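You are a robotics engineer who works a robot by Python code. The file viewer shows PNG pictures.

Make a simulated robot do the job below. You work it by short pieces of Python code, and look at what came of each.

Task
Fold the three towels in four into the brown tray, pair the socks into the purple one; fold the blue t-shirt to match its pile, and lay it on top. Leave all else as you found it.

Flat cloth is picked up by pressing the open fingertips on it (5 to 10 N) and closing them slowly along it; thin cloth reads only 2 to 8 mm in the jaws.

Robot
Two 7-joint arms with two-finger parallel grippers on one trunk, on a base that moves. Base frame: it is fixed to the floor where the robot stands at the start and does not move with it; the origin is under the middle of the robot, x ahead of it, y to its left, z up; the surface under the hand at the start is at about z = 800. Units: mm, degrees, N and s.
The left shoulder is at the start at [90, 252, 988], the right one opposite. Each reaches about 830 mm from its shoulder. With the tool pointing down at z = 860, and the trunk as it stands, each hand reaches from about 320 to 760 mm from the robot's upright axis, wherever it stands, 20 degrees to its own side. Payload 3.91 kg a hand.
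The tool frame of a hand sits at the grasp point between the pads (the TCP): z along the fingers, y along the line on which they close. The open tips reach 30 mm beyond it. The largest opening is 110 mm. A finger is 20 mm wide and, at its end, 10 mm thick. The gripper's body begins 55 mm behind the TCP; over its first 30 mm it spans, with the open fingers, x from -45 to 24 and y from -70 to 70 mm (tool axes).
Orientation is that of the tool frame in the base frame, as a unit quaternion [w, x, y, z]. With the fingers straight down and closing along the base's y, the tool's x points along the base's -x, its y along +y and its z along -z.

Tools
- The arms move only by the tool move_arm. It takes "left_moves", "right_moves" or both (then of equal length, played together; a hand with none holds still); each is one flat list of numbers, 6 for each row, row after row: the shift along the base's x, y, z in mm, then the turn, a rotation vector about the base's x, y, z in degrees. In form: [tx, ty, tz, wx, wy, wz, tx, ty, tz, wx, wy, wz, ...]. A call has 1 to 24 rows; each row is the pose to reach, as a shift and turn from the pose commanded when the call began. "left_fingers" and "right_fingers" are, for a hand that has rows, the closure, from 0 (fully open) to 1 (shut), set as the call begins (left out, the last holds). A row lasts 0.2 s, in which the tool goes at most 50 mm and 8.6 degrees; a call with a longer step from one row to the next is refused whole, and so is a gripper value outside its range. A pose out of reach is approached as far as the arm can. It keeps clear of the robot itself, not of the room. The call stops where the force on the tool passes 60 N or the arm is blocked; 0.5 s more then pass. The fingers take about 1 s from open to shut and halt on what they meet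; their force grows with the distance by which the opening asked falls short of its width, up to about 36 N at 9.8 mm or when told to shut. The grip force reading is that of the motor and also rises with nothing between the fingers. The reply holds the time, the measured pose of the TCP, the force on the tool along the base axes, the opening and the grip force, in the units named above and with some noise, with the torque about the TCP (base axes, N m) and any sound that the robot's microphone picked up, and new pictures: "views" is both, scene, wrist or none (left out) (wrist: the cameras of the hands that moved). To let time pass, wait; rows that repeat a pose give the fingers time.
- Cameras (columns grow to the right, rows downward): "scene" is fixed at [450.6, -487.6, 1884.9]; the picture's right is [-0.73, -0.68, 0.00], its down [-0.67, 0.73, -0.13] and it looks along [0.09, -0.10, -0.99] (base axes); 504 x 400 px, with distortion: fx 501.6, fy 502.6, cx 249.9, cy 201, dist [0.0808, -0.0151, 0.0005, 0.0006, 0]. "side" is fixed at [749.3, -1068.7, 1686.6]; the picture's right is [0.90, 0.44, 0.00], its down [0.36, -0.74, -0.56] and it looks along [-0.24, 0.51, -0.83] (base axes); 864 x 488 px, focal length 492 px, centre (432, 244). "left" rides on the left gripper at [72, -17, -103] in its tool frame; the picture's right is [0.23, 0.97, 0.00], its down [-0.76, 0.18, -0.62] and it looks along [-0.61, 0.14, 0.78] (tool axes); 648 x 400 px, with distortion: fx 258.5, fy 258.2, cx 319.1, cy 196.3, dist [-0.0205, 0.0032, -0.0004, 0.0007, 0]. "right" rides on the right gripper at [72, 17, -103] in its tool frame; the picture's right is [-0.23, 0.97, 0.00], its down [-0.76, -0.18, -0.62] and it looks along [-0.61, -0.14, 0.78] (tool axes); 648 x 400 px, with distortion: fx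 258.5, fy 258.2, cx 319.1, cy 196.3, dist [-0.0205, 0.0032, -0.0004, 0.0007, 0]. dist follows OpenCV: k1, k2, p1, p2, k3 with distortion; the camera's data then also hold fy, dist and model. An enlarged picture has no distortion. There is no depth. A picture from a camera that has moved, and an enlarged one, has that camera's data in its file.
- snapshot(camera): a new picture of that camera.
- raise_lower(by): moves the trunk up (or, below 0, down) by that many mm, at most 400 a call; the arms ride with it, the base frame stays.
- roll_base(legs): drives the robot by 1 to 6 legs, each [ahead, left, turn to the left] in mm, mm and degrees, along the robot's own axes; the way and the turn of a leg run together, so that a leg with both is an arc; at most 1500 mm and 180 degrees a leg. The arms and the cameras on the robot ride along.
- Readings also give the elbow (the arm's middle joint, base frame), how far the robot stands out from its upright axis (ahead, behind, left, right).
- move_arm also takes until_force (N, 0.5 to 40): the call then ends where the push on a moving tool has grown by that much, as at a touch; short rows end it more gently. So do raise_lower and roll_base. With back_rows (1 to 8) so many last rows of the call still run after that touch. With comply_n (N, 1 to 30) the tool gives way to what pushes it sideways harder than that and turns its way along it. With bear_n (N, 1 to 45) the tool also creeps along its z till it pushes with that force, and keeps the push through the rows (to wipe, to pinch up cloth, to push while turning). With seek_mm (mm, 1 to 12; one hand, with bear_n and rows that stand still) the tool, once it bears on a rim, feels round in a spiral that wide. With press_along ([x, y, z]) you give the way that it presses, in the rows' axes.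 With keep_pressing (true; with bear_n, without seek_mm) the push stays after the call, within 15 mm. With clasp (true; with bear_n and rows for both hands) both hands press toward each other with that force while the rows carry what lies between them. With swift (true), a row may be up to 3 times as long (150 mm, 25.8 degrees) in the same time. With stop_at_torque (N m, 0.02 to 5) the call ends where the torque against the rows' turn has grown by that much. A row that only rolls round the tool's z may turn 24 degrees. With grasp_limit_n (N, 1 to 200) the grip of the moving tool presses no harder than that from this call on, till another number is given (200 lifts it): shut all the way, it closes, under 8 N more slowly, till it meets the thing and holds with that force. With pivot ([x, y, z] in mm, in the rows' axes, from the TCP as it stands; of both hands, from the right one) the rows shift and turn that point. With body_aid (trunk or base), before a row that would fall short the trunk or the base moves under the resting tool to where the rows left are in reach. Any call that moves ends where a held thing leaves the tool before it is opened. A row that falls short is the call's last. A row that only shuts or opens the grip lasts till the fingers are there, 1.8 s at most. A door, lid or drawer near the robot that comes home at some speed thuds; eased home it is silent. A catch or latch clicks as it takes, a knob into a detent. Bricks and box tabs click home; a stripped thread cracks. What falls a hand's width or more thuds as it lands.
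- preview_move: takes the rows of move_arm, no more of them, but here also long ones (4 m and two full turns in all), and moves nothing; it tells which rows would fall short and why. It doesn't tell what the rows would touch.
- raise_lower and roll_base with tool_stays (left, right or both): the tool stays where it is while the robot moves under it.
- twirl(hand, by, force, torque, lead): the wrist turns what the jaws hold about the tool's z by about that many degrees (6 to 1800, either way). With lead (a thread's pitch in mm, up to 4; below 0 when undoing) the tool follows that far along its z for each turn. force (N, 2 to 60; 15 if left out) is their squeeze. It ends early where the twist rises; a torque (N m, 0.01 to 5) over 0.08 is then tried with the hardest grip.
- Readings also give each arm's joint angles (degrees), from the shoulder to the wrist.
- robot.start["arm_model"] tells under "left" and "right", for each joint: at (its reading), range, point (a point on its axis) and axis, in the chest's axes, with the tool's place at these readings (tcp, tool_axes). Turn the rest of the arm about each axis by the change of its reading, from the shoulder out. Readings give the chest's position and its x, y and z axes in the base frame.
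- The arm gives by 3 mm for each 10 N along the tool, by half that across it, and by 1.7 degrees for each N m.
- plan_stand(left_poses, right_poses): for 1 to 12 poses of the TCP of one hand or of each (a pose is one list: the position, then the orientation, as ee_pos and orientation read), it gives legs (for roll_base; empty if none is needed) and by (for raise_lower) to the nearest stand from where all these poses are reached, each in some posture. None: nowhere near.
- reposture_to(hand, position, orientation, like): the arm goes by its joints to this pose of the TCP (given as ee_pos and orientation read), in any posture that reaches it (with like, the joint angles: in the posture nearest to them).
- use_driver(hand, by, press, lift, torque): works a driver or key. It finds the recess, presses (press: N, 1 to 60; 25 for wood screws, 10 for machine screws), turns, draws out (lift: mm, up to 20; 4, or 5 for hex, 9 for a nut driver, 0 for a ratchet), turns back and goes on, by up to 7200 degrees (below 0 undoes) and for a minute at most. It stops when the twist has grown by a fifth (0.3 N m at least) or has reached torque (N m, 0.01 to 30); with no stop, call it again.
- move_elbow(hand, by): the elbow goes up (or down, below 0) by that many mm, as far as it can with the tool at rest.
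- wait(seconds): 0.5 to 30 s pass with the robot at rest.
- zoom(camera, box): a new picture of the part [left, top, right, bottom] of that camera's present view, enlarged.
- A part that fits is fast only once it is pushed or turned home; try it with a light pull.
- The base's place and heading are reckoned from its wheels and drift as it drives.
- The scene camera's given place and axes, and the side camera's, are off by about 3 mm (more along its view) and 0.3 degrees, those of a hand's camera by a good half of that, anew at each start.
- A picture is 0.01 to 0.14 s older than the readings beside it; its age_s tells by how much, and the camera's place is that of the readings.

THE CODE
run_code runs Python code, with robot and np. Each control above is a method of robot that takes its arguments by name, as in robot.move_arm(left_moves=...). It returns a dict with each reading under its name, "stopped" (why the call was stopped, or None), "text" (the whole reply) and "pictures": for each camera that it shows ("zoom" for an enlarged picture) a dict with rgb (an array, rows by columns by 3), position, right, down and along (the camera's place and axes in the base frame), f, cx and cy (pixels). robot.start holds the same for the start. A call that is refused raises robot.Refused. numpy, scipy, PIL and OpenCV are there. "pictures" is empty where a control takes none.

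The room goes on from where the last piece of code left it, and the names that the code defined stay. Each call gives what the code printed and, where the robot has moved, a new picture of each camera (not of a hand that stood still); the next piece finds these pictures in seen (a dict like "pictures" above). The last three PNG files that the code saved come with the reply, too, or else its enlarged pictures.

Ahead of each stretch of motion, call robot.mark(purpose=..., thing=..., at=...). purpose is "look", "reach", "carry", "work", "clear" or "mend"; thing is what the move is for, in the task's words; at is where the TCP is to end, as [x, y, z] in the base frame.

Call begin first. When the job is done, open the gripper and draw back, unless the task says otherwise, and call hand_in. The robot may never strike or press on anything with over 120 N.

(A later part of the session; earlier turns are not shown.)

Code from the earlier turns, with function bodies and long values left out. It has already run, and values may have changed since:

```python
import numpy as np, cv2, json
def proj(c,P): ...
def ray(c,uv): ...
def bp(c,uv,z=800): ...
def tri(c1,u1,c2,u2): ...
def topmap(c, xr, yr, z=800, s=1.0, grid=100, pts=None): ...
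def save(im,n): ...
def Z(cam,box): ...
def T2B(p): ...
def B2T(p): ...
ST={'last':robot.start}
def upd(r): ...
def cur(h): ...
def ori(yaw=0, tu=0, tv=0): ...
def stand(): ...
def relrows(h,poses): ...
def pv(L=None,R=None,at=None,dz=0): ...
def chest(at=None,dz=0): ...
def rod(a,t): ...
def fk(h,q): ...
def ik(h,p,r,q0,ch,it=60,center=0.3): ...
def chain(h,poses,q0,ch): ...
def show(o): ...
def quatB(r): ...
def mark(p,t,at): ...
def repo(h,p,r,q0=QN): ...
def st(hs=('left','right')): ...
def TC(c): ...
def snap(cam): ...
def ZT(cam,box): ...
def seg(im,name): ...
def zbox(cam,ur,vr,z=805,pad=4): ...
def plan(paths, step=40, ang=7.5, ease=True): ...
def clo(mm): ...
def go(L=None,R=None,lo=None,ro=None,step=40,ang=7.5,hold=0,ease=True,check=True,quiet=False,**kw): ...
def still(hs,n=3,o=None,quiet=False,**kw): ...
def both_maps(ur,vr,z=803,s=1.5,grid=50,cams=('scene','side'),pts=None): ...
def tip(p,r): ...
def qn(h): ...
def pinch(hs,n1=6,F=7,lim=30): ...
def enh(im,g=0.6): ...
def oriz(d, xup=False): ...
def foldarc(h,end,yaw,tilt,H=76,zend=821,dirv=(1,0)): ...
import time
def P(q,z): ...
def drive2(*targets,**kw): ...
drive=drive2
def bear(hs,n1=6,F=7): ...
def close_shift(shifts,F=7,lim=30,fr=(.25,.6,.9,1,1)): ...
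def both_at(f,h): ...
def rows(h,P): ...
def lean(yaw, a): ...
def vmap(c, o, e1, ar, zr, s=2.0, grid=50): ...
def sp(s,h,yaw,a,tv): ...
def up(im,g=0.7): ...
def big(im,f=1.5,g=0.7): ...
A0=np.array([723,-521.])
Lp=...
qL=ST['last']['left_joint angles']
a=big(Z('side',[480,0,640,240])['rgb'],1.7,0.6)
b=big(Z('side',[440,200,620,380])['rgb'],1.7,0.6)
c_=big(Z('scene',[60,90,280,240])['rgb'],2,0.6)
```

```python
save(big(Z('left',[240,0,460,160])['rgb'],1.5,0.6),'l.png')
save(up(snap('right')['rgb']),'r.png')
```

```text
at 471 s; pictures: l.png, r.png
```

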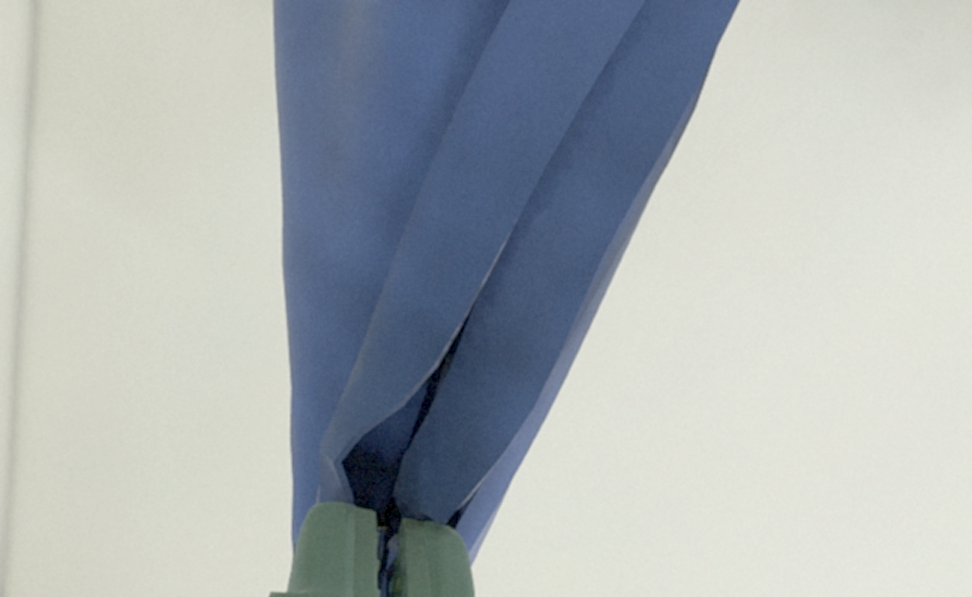

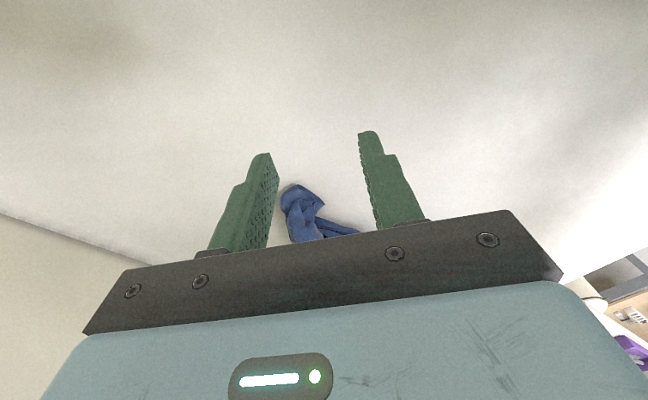

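```python
c=snap('side'); o=np.array(c['position']); 
pl,ol=cur('left'); g=pl+28*ol.as_matrix()[:,2]-[16,17,0]; print('grasp (fixed frame)',g)
za=ZT('side',[480,0,640,240]); zb=ZT('side',[440,200,620,380])
for name,cc,uv in [('B?',za,np.array([756,706])/1.7),('E',zb,np.array([755,325])/1.7),('N',zb,np.array([845,268])/1.7),('sleeve tip',zb,np.array([382,700])/1.7),('top edge',za,np.array([826,275])/1.7)]:
    print(name)
    for z in (810,860,900,940,980,1020,1060,1100,1150,1200):
        p=bp(cc,uv,z); 
        if np.linalg.norm(p[:2]-g[:2])<260: print('   ',np.round(p),round(np.linalg.norm(p-g)))
```

```text
grasp (fixed frame) [ 713.3 -376.4 1371.3]
B?
    [ 752. -200.  810.] 590
    [ 759. -243.  860.] 530
    [ 766. -278.  900.] 484
    [ 772. -312.  940.] 440
    [ 778. -347.  980.] 398
    [ 784. -381. 1020.] 358
    [ 790. -416. 1060.] 323
    [ 797. -450. 1100.] 293
    [ 804. -494. 1150.] 266
    [ 812. -537. 1200.] 255
E
    [ 772. -398.  810.] 565
    [ 778. -430.  860.] 518
    [ 784. -456.  900.] 483
    [ 789. -481.  940.] 450
    [ 794. -507.  980.] 420
    [ 799. -532. 1020.] 394
    [ 805. -558. 1060.] 372
    [ 810. -583. 1100.] 355
N
    [ 792. -348.  810.] 568
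    [ 798. -383.  860.] 518
    [ 802. -411.  900.] 481
    [ 806. -438.  940.] 446
    [ 811. -466.  980.] 413
    [ 815. -494. 1020.] 384
    [ 819. -522. 1060.] 360
    [ 824. -550. 1100.] 340
    [ 829. -584. 1150.] 325
sleeve tip
top edge
    [ 701. -156. 1100.] 350
    [ 717. -224. 1150.] 269
    [ 733. -293. 1200.] 192
at 471 s; pictures: 766_zoom.png, 767_zoom.png
```

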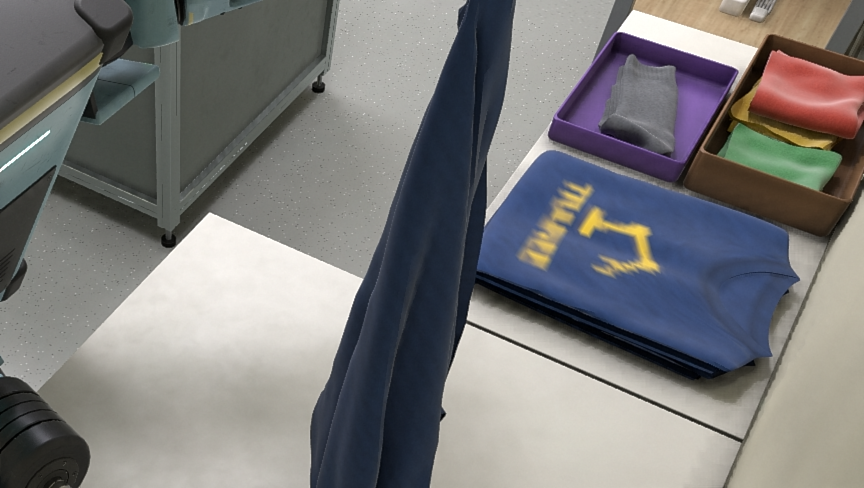

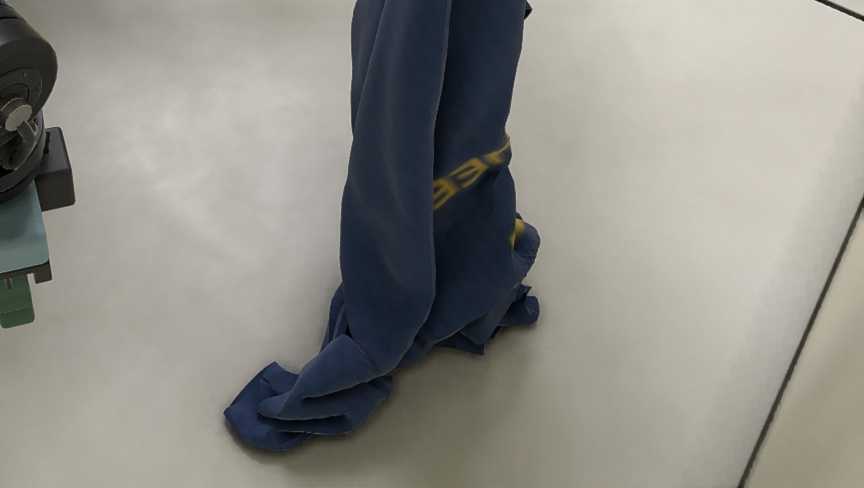

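```python
a=big(Z('right',[262,175,372,245])['rgb'],1.7,0.6)
b=big(Z('side',[445,305,545,375])['rgb'],1.5,0.6)
c_=big(Z('scene',[190,90,280,160])['rgb'],2,0.6)
save(a,'a.png'); save(b,'b.png'); save(c_,'c.png')
```

```text
at 471 s; pictures: a.png, b.png, c.png
```

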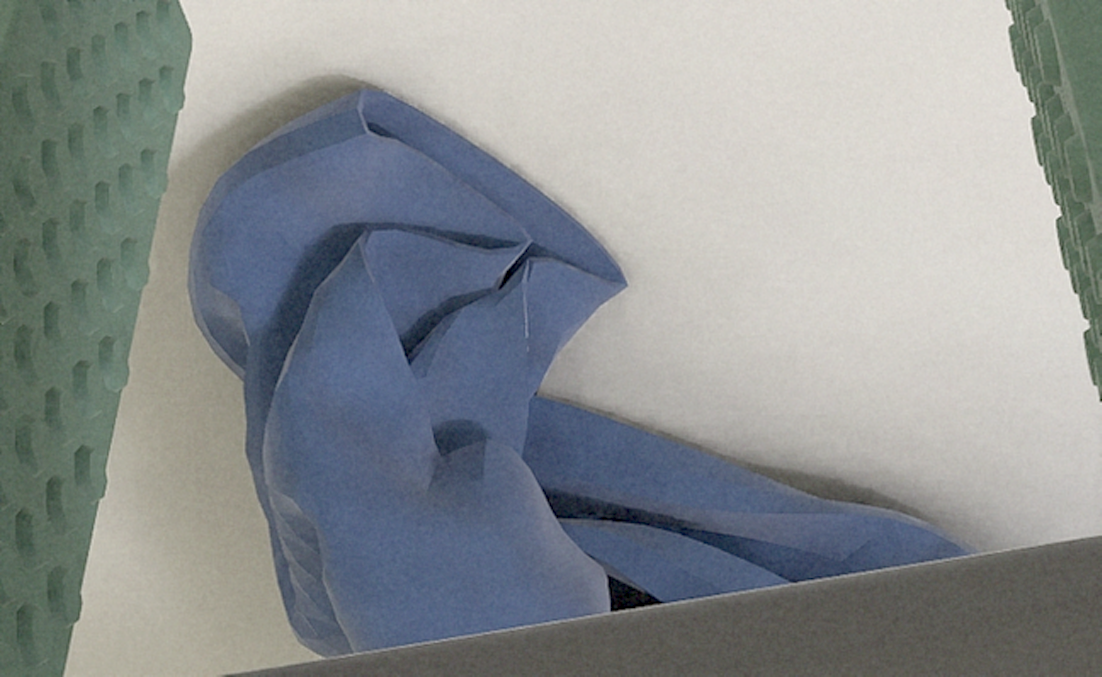

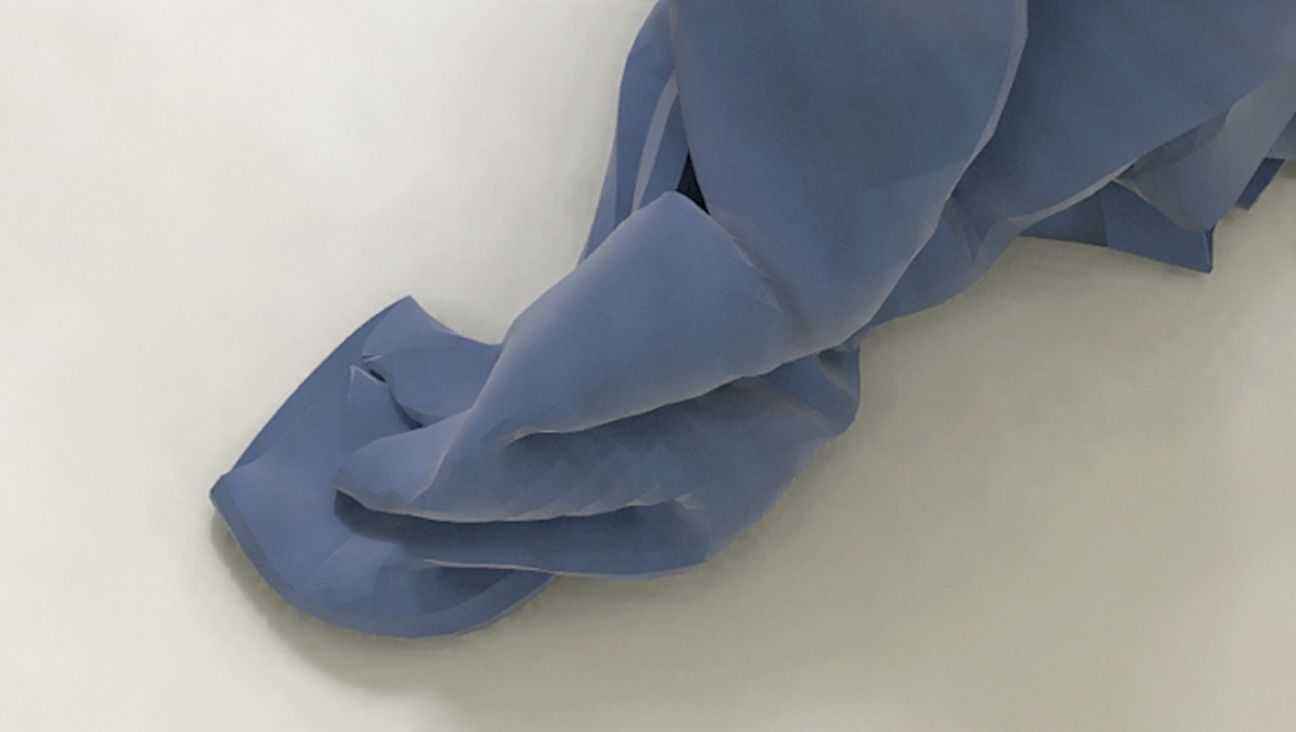

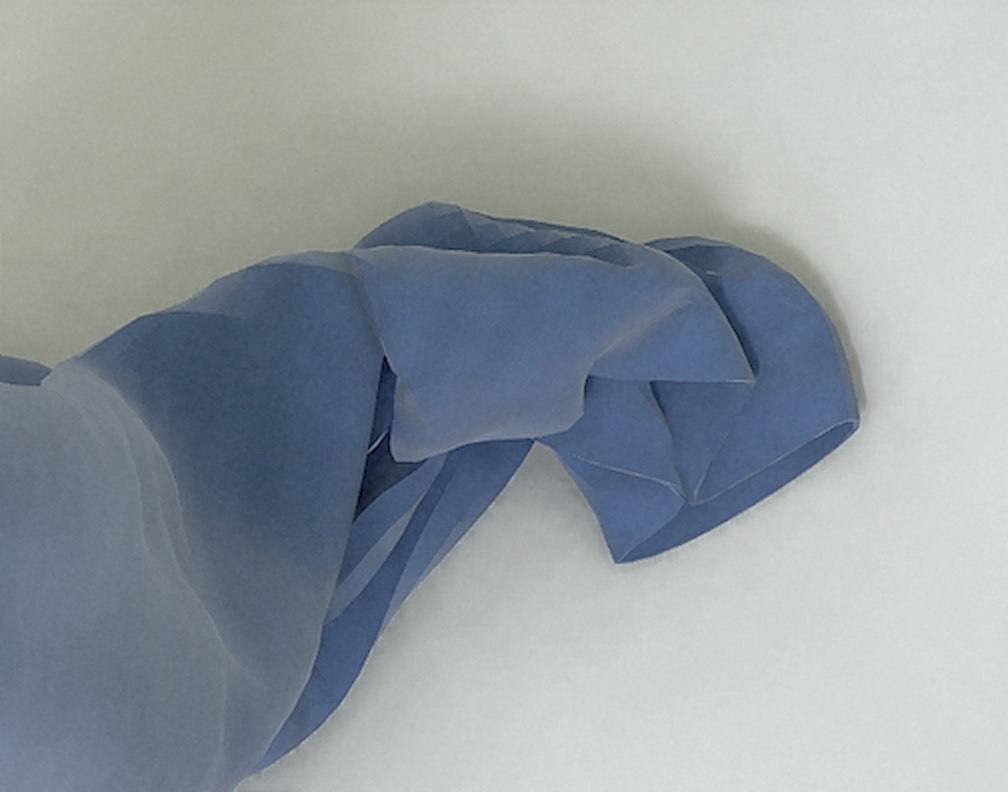

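```python
zr=ZT('right',[262,175,372,245]); zc=ZT('scene',[190,90,280,160])
for nm,a_,b_ in[('S1',(365,90),(860,420)),('c2',(626,285),(620,560)),('S2',(365,232),(750,382))]:
    print(nm,bp(zr,np.array(a_)/1.7,808),bp(zc,np.array(b_)/2,812))
S1=bp(zr,np.array((365,90))/1.7,808)[:2]; c2=bp(zr,np.array((626,285))/1.7,804)[:2]
e=(c2-S1)/np.linalg.norm(c2-S1); print(np.degrees(np.arctan2(e[1],e[0])))
yawS=np.degrees(np.arctan2(e[1],e[0]))-90
mark('reach','the sleeve of the blue t-shirt',P(S1,831))
go(R=[tip(P(S1+[-5,0],870),ori(yawS,8))],ro=34)
save(up(both_maps((660,820),(-680,-520),z=806,s=4,grid=20,cams=('right',),pts=[S1]),0.6),'m.png')
save(big(Z('right',[220,30,440,166])['rgb'],1.6,0.6),'r.png')
```

```text
S1 [ 739.5 -627.6  808. ] [ 723.5 -643.9  812. ]
c2 [ 746.3 -576.1  808. ] [ 731.7 -589.6  812. ]
S2 [ 761.  -613.3  808. ] [ 743.1 -632.1  812. ]
79.95944758817082
right p [ 730.  -628.1  899.9] z-axis [ 14.  -0. -99.] F [-0.   0.2  0.5] open 33.8 grip 0.0 q [107  37 -90 107  74 -84  80]
at 473 s; pictures: scene, right, side, m.png, r.png
```

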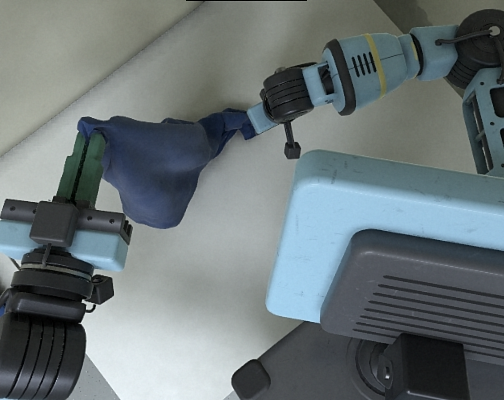

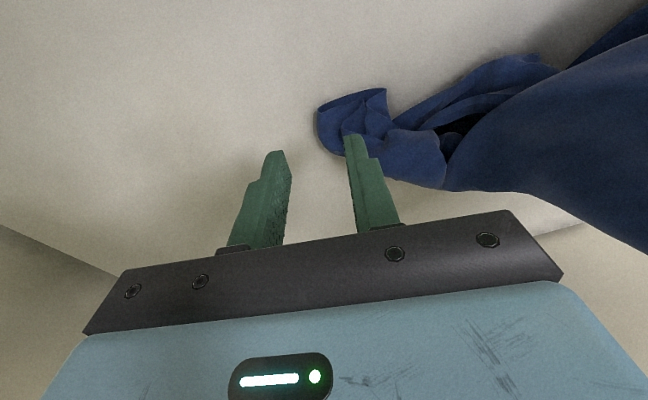

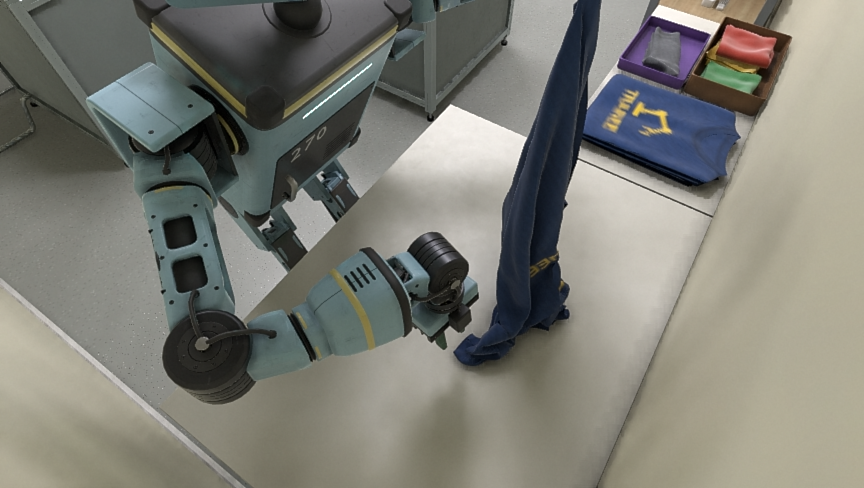

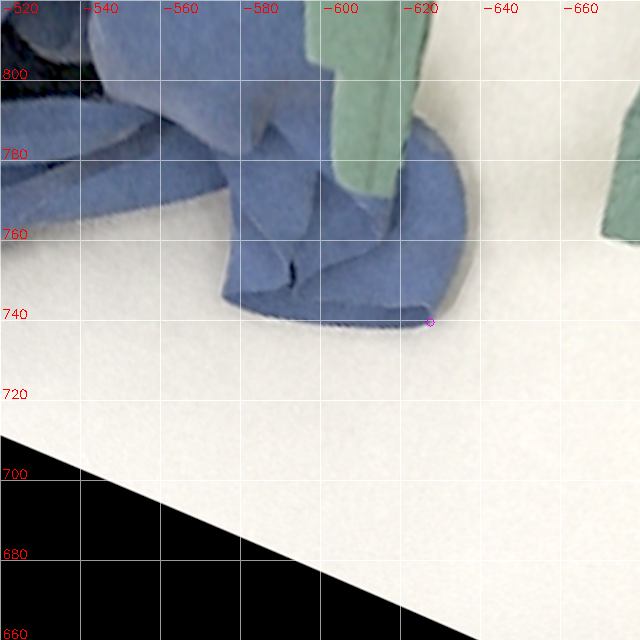

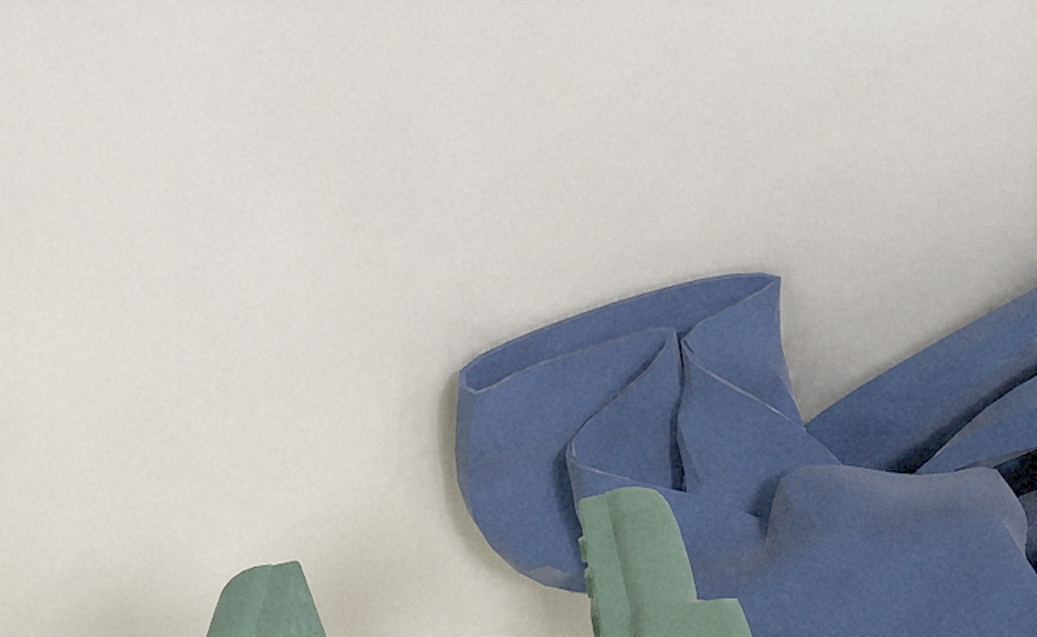

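```python
G=np.array([749,-622.])
go(R=[tip(P(G+[-3,0],835),ori(-4,6)),tip(P(G,809),ori(-4,5))],ro=31,step=22)
r=pinch(('right',))
save(big(Z('right',[220,30,440,166])['rgb'],1.6,0.6),'r.png')
```

```text
right p [ 746.8 -621.6  838.4] z-axis [   9.    1. -100.] F [-0.2 -0.2  0.4] open 30.8 grip 0.1 q [102  33 -94  97  73 -78  70]
right p [ 747.7 -620.7  829.5] z-axis [   9.    1. -100.] F [-0.7 -0.4  7.1] open 30.8 grip 0.1 q [101  33 -94  96  72 -77  70]
dt 2.0
right p [ 748.2 -619.8  830.1] z-axis [   9.    0. -100.] F [0.1 0.3 7.4] open 3.0 grip 36.3 q [101  33 -94  96  72 -78  70]
at 479 s; pictures: scene, right, side, r.png
```

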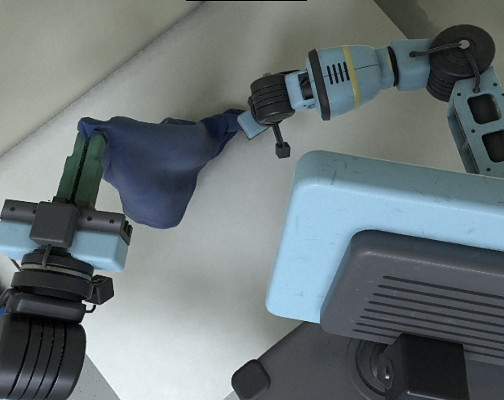

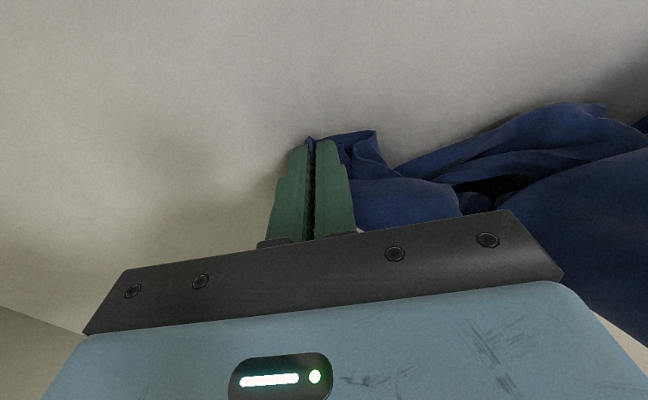

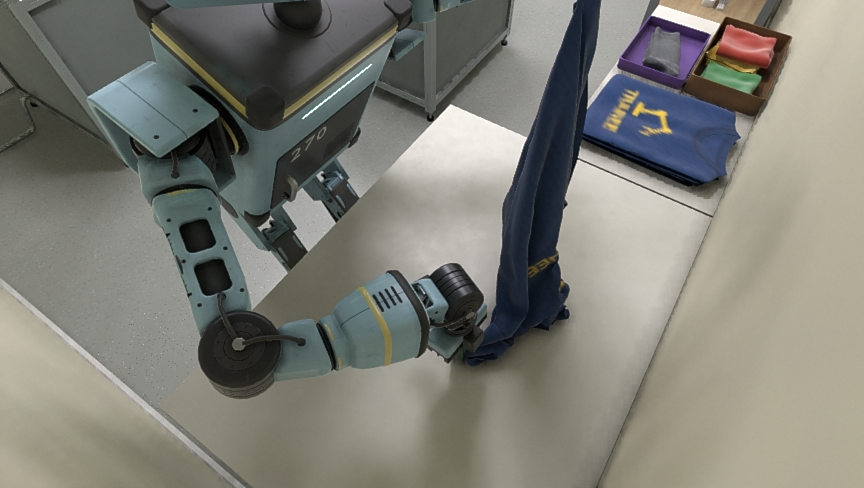

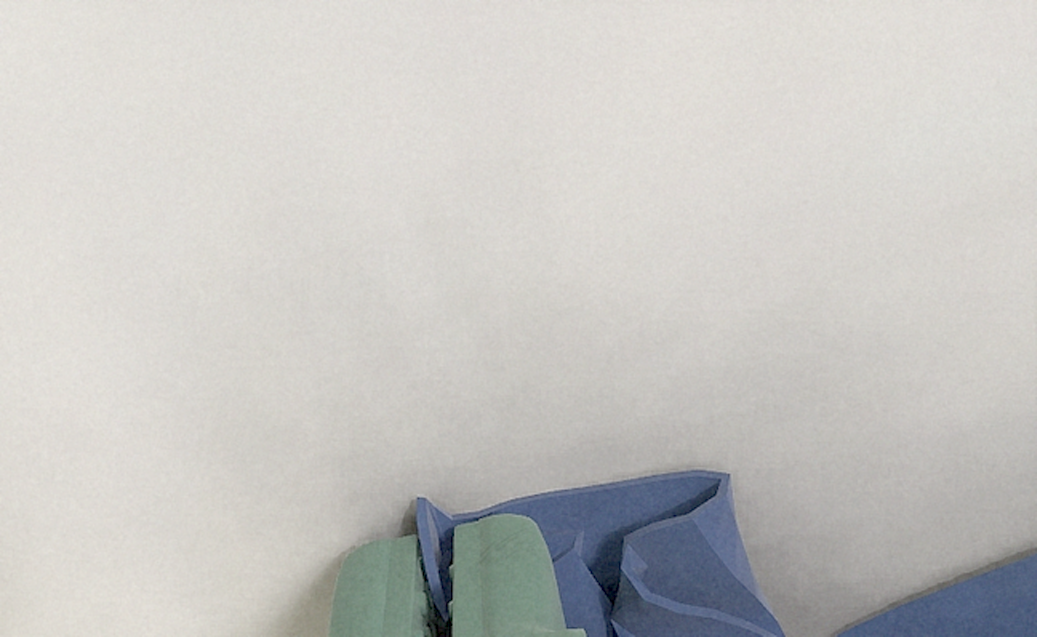

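```python
Rp=[([745,-630,900],lean(0,12)),([730,-680,1050],lean(15,30)),([715,-745,1230],lean(30,55)),([705,-790,1400],lean(35,76))]
Lp=[([710,-325,1377],lean(-44,78)),([710,-290,1370],lean(-42,77)),([708,-230,1360],lean(-38,76)),([705,-170,1350],lean(-35,74))]
show(chain('right',Rp,ST['last']['right_joint angles'],chest())); show(chain('left',Lp,ST['last']['left_joint angles'],chest()))
def tp(pose): return np.asarray(pose[0],float)+22*pose[1].as_matrix()[:,2]
print([round(np.linalg.norm(tp(a)-tp(b))) for a,b in zip(Lp,Rp)])
mark('work','spread the blue t-shirt',Rp[-1][0])
r=go(L=Lp,R=Rp,step=32)
```

```text
[111  37 -97 107  73 -78  71] err 0 margin 37 [ 571. -904. 1130.]
    [121  55 -85 124  74 -79  56] err 0 margin 20 [ 504. -980. 1177.]
    [119  71 -56 123  89 -70  26] err 0 margin 21 [  420. -1031.  1177.]
    [121  67 -37 107  97 -69  13] err 0 margin 37 [  434. -1023.  1192.]
    [122  50 -45 117  81 -64  31] err 0 margin 27 [ 521.   19. 1202.]
    [120  54 -41 117  84 -65  28] err 0 margin 27 [ 503.   37. 1191.]
    [116  63 -37 117  89 -65  23] err 0 margin 27 [ 464.   66. 1178.]
    [111  70 -34 115  95 -66  16] err 0 margin 29 [ 424.   87. 1169.]
[573, 501, 512, 598]
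left p [ 705.8 -170.4 1349.6] z-axis [ 79. -55. -27.] F [0.9 0.  1. ] open 2.7 grip 36.1 q [118  73 -43 115  98 -62  15]
right p [ 704.6 -790.8 1396.2] z-axis [ 80.  55. -25.] F [ 1.1 -0.  -0.4] open 3.0 grip 36.1 q [135  72 -56 108 102 -62  12]
at 483 s; pictures: scene, right, left, side
```

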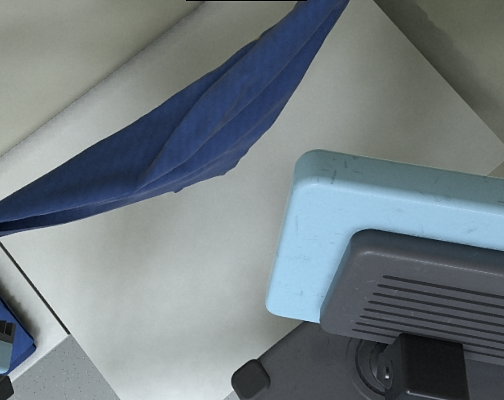

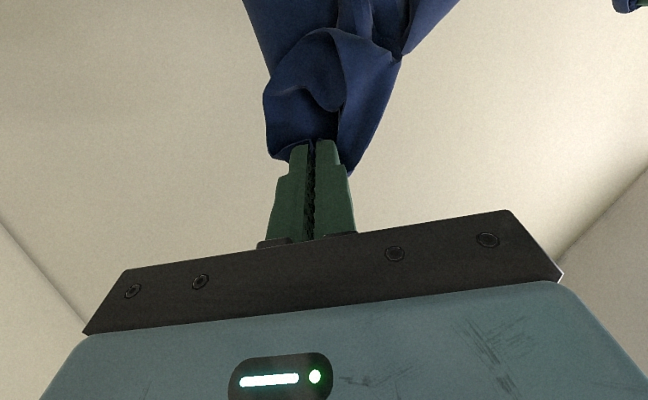

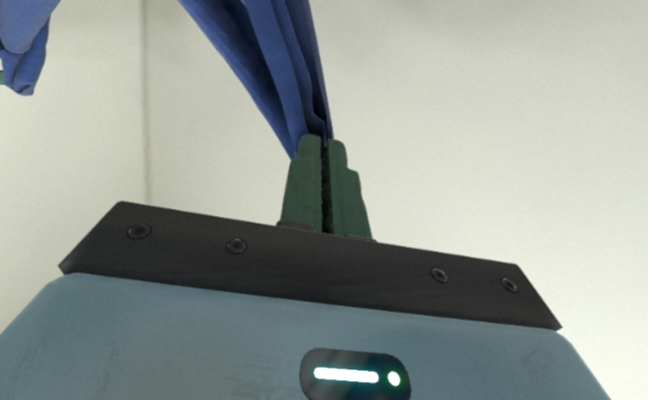

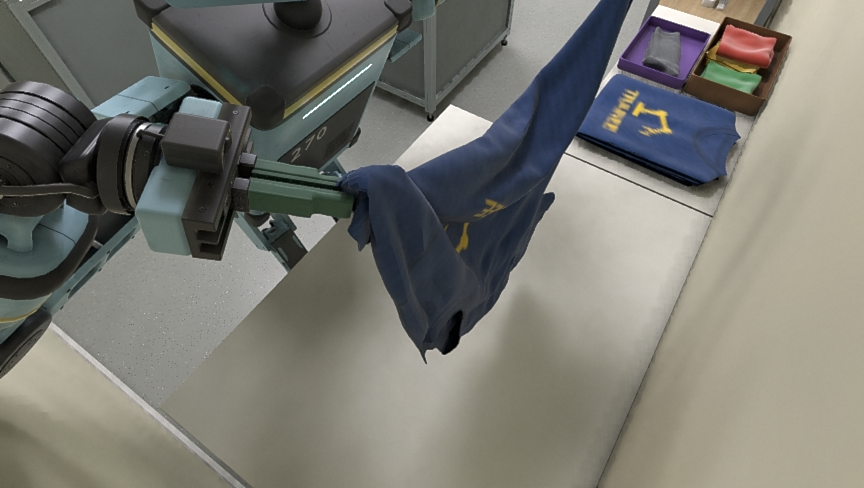

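```python
r=ST['last']; print(B2T(r['right_elbow']),B2T(r['left_elbow']),r['stands out'],stand())
save(big(Z('side',[320,0,660,380])['rgb'],1.8,0.6),'a.png')
save(big(Z('scene',[0,0,360,260])['rgb'],2,0.6),'c.png')
```

```text
[  404.  -1033.6  1210.9] [ 408.4   91.2 1180.9] [500.0, 280.0, 640.0, 630.0] [ 231.1 -475.    -0.5]
at 485 s; pictures: a.png, c.png
```

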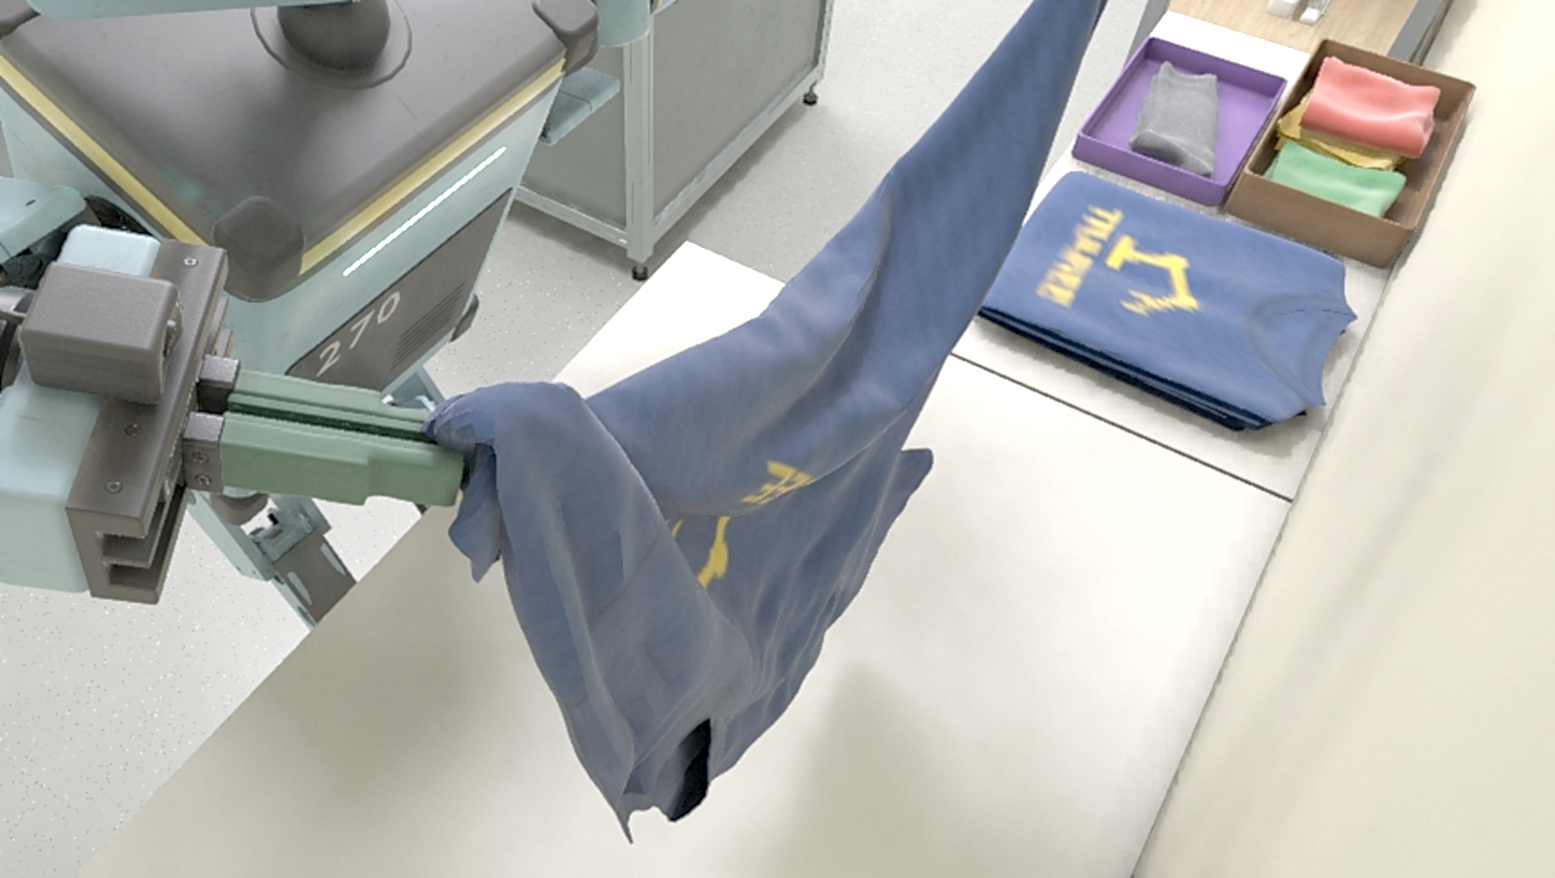

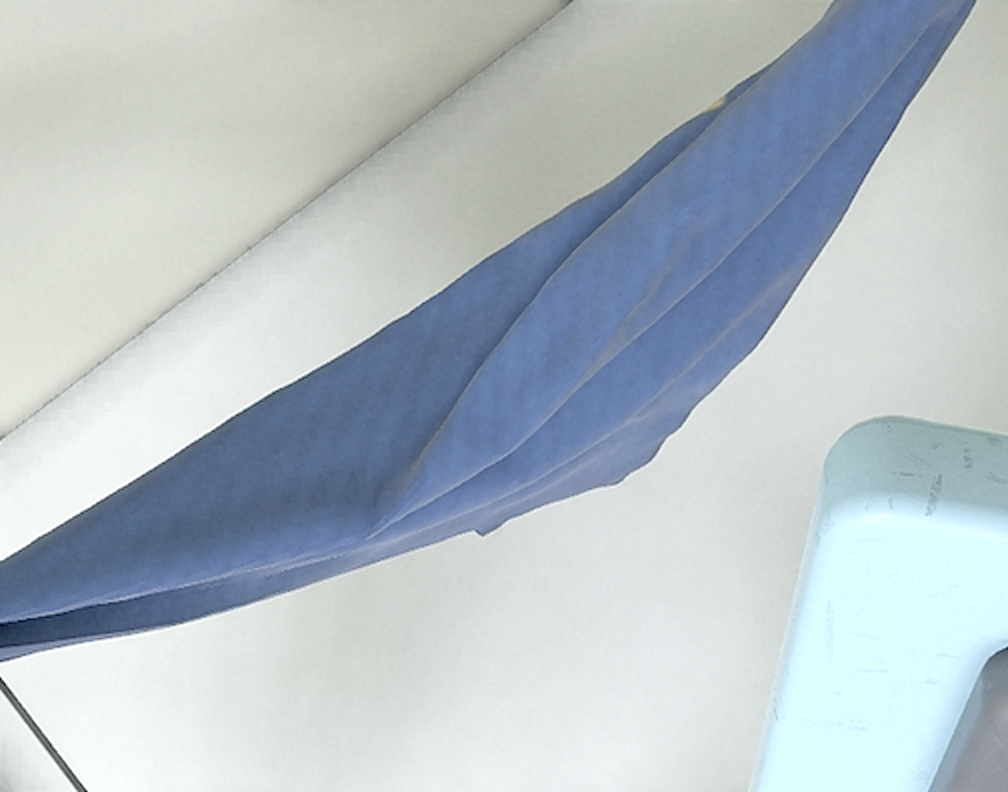

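```python
c=snap('left'); o=np.array(c['position'])
for uv in [(143,10),(146,100),(149,190)]:
    d=np.array(ray(c,np.array(uv,float))).reshape(-1)[-3:]
    for U in (1050,1060): print(np.round(o+(U-o[0])/d[0]*d),end=' ')
    print()
c=snap('scene')
# baseboard: top edge against the wall, and floor edge
zc=ZT('scene',[400,150,504,300]); 
c=snap('side'); zs=ZT('side',[0,260,260,488]); save(big(zs['rgb'],1.2),'a.png')
```

```text
[ 1050. -1010.  1207.] [ 1060. -1030.  1205.] 
[ 1050. -1003.  1449.] [ 1060. -1023.  1452.] 
[1050. -999. 1754.] [ 1060. -1019.  1764.]
at 485 s; pictures: a.png
```

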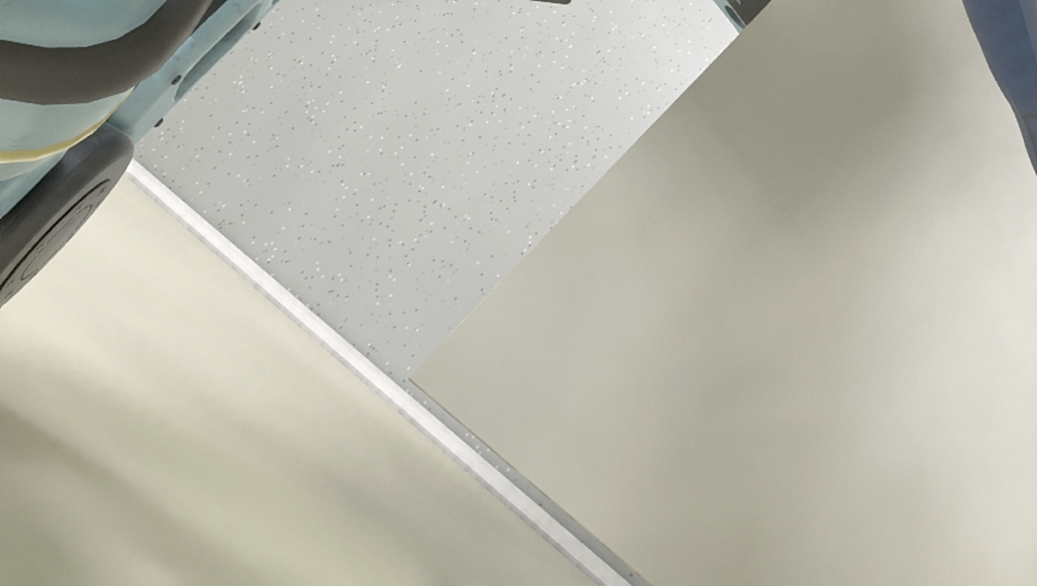

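```python
for uv in [(134,163),(410,392),(632,582)]:
    print('floor edge',np.round(bp(zs,np.array(uv)/1.2,0)))
for uv in [(124,174),(400,410),(600,584)]:
    print('wall edge',[np.round(bp(zs,np.array(uv)/1.2,z)) for z in(60,100)])
c=snap('side'); pr=B2T(ST['last']['right_elbow'])
print(proj(c,pr-[16,17,0]))
save(big(Z('side',[0,60,360,420])['rgb'],1.5),'a.png')
```

```text
floor edge [ -731. -1087.     0.]
floor edge [ -131. -1081.     0.]
floor edge [  276. -1081.     0.]
wall edge [array([ -670., -1100.,    60.]), array([ -631., -1097.,   100.])]
wall edge [array([  -87., -1098.,    60.]), array([  -63., -1094.,   100.])]
wall edge [array([  268., -1098.,    60.]), array([  283., -1095.,   100.])]
[-23.3 344.4]
at 485 s; pictures: a.png
```

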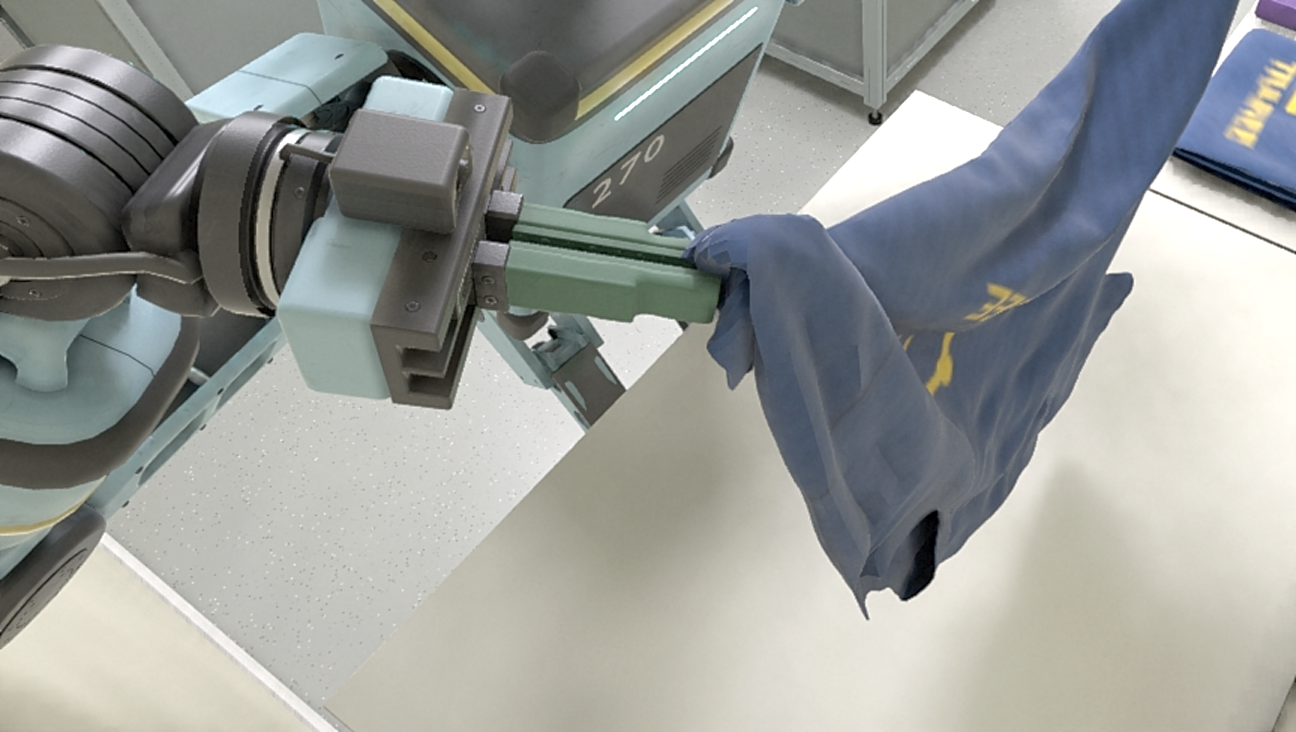

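```python
mark('work','spread the blue t-shirt',[300,-690,1400])
r=drive((-150,-375,0))
st()
save(big(Z('side',[100,0,560,380])['rgb'],1.8,0.6),'a.png')
```

```text
drive [[-382.   98.    1.]] None -> stand [-143.6 -371.7    0.1]
left p [ 326.7  -65.7 1349.7] z-axis [ 79. -55. -27.] F [0.7 0.3 1.8] open 2.7 grip 35.6 q [118  73 -43 115  97 -62  15]
right p [ 331.2 -685.7 1396.2] z-axis [ 79.  56. -25.] F [ 1.   0.  -0.2] open 3.0 grip 35.9 q [135  72 -56 108 102 -62  12]
at 488 s; pictures: scene, right, left, side, a.png
```

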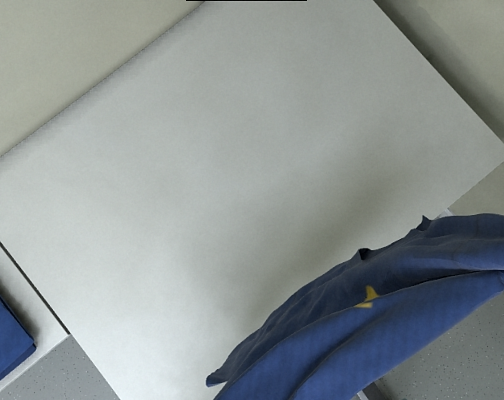

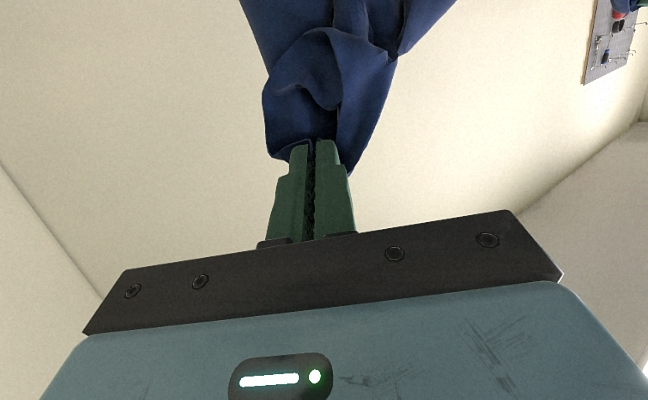

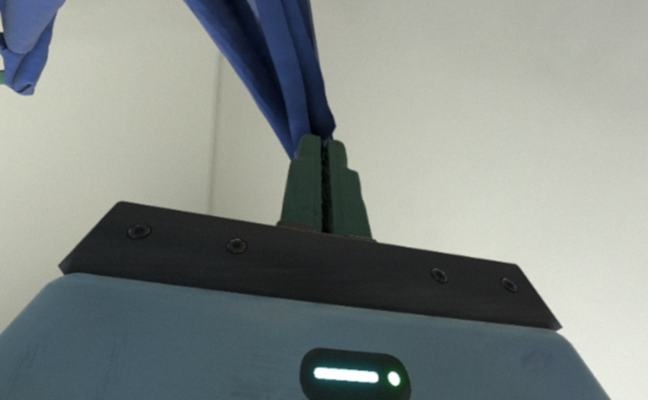

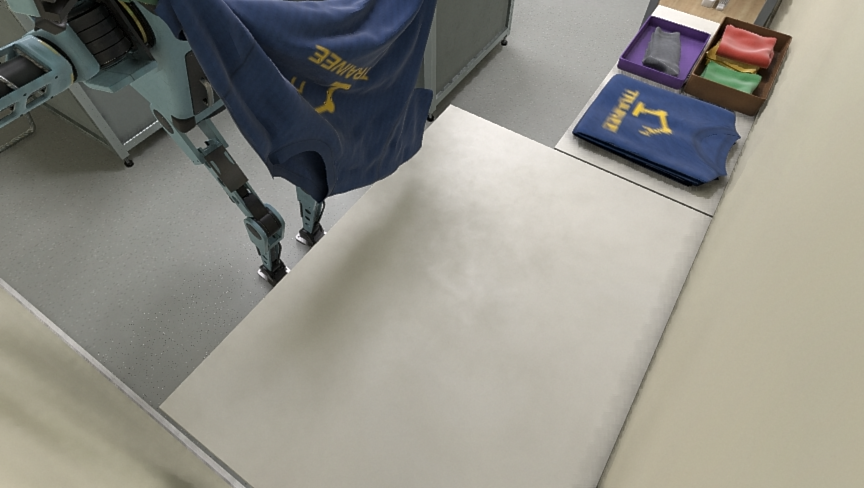

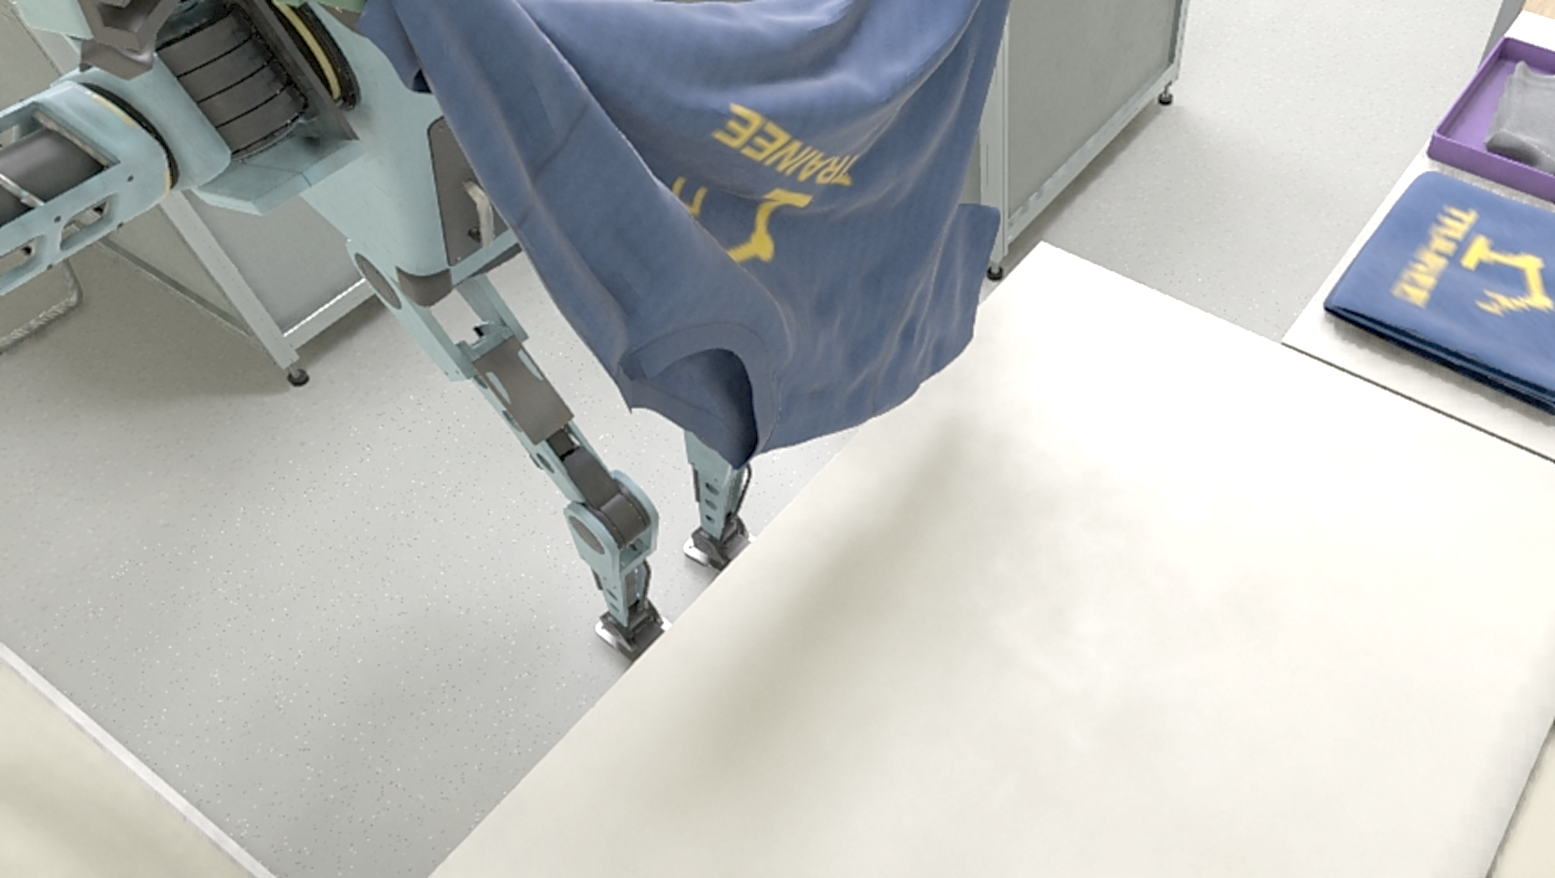

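```python
time.sleep(2)
c=ZT('side',[130,0,480,230])
save(up(vmap(c,(335,-392),(0,1),(-420,420),(550,1400),s=1.2,grid=100),0.6),'v.png')
save(big(Z('scene',[190,190,504,400])['rgb'],2,0.6),'c.png')
```

```text
at 492 s; pictures: v.png, c.png
```

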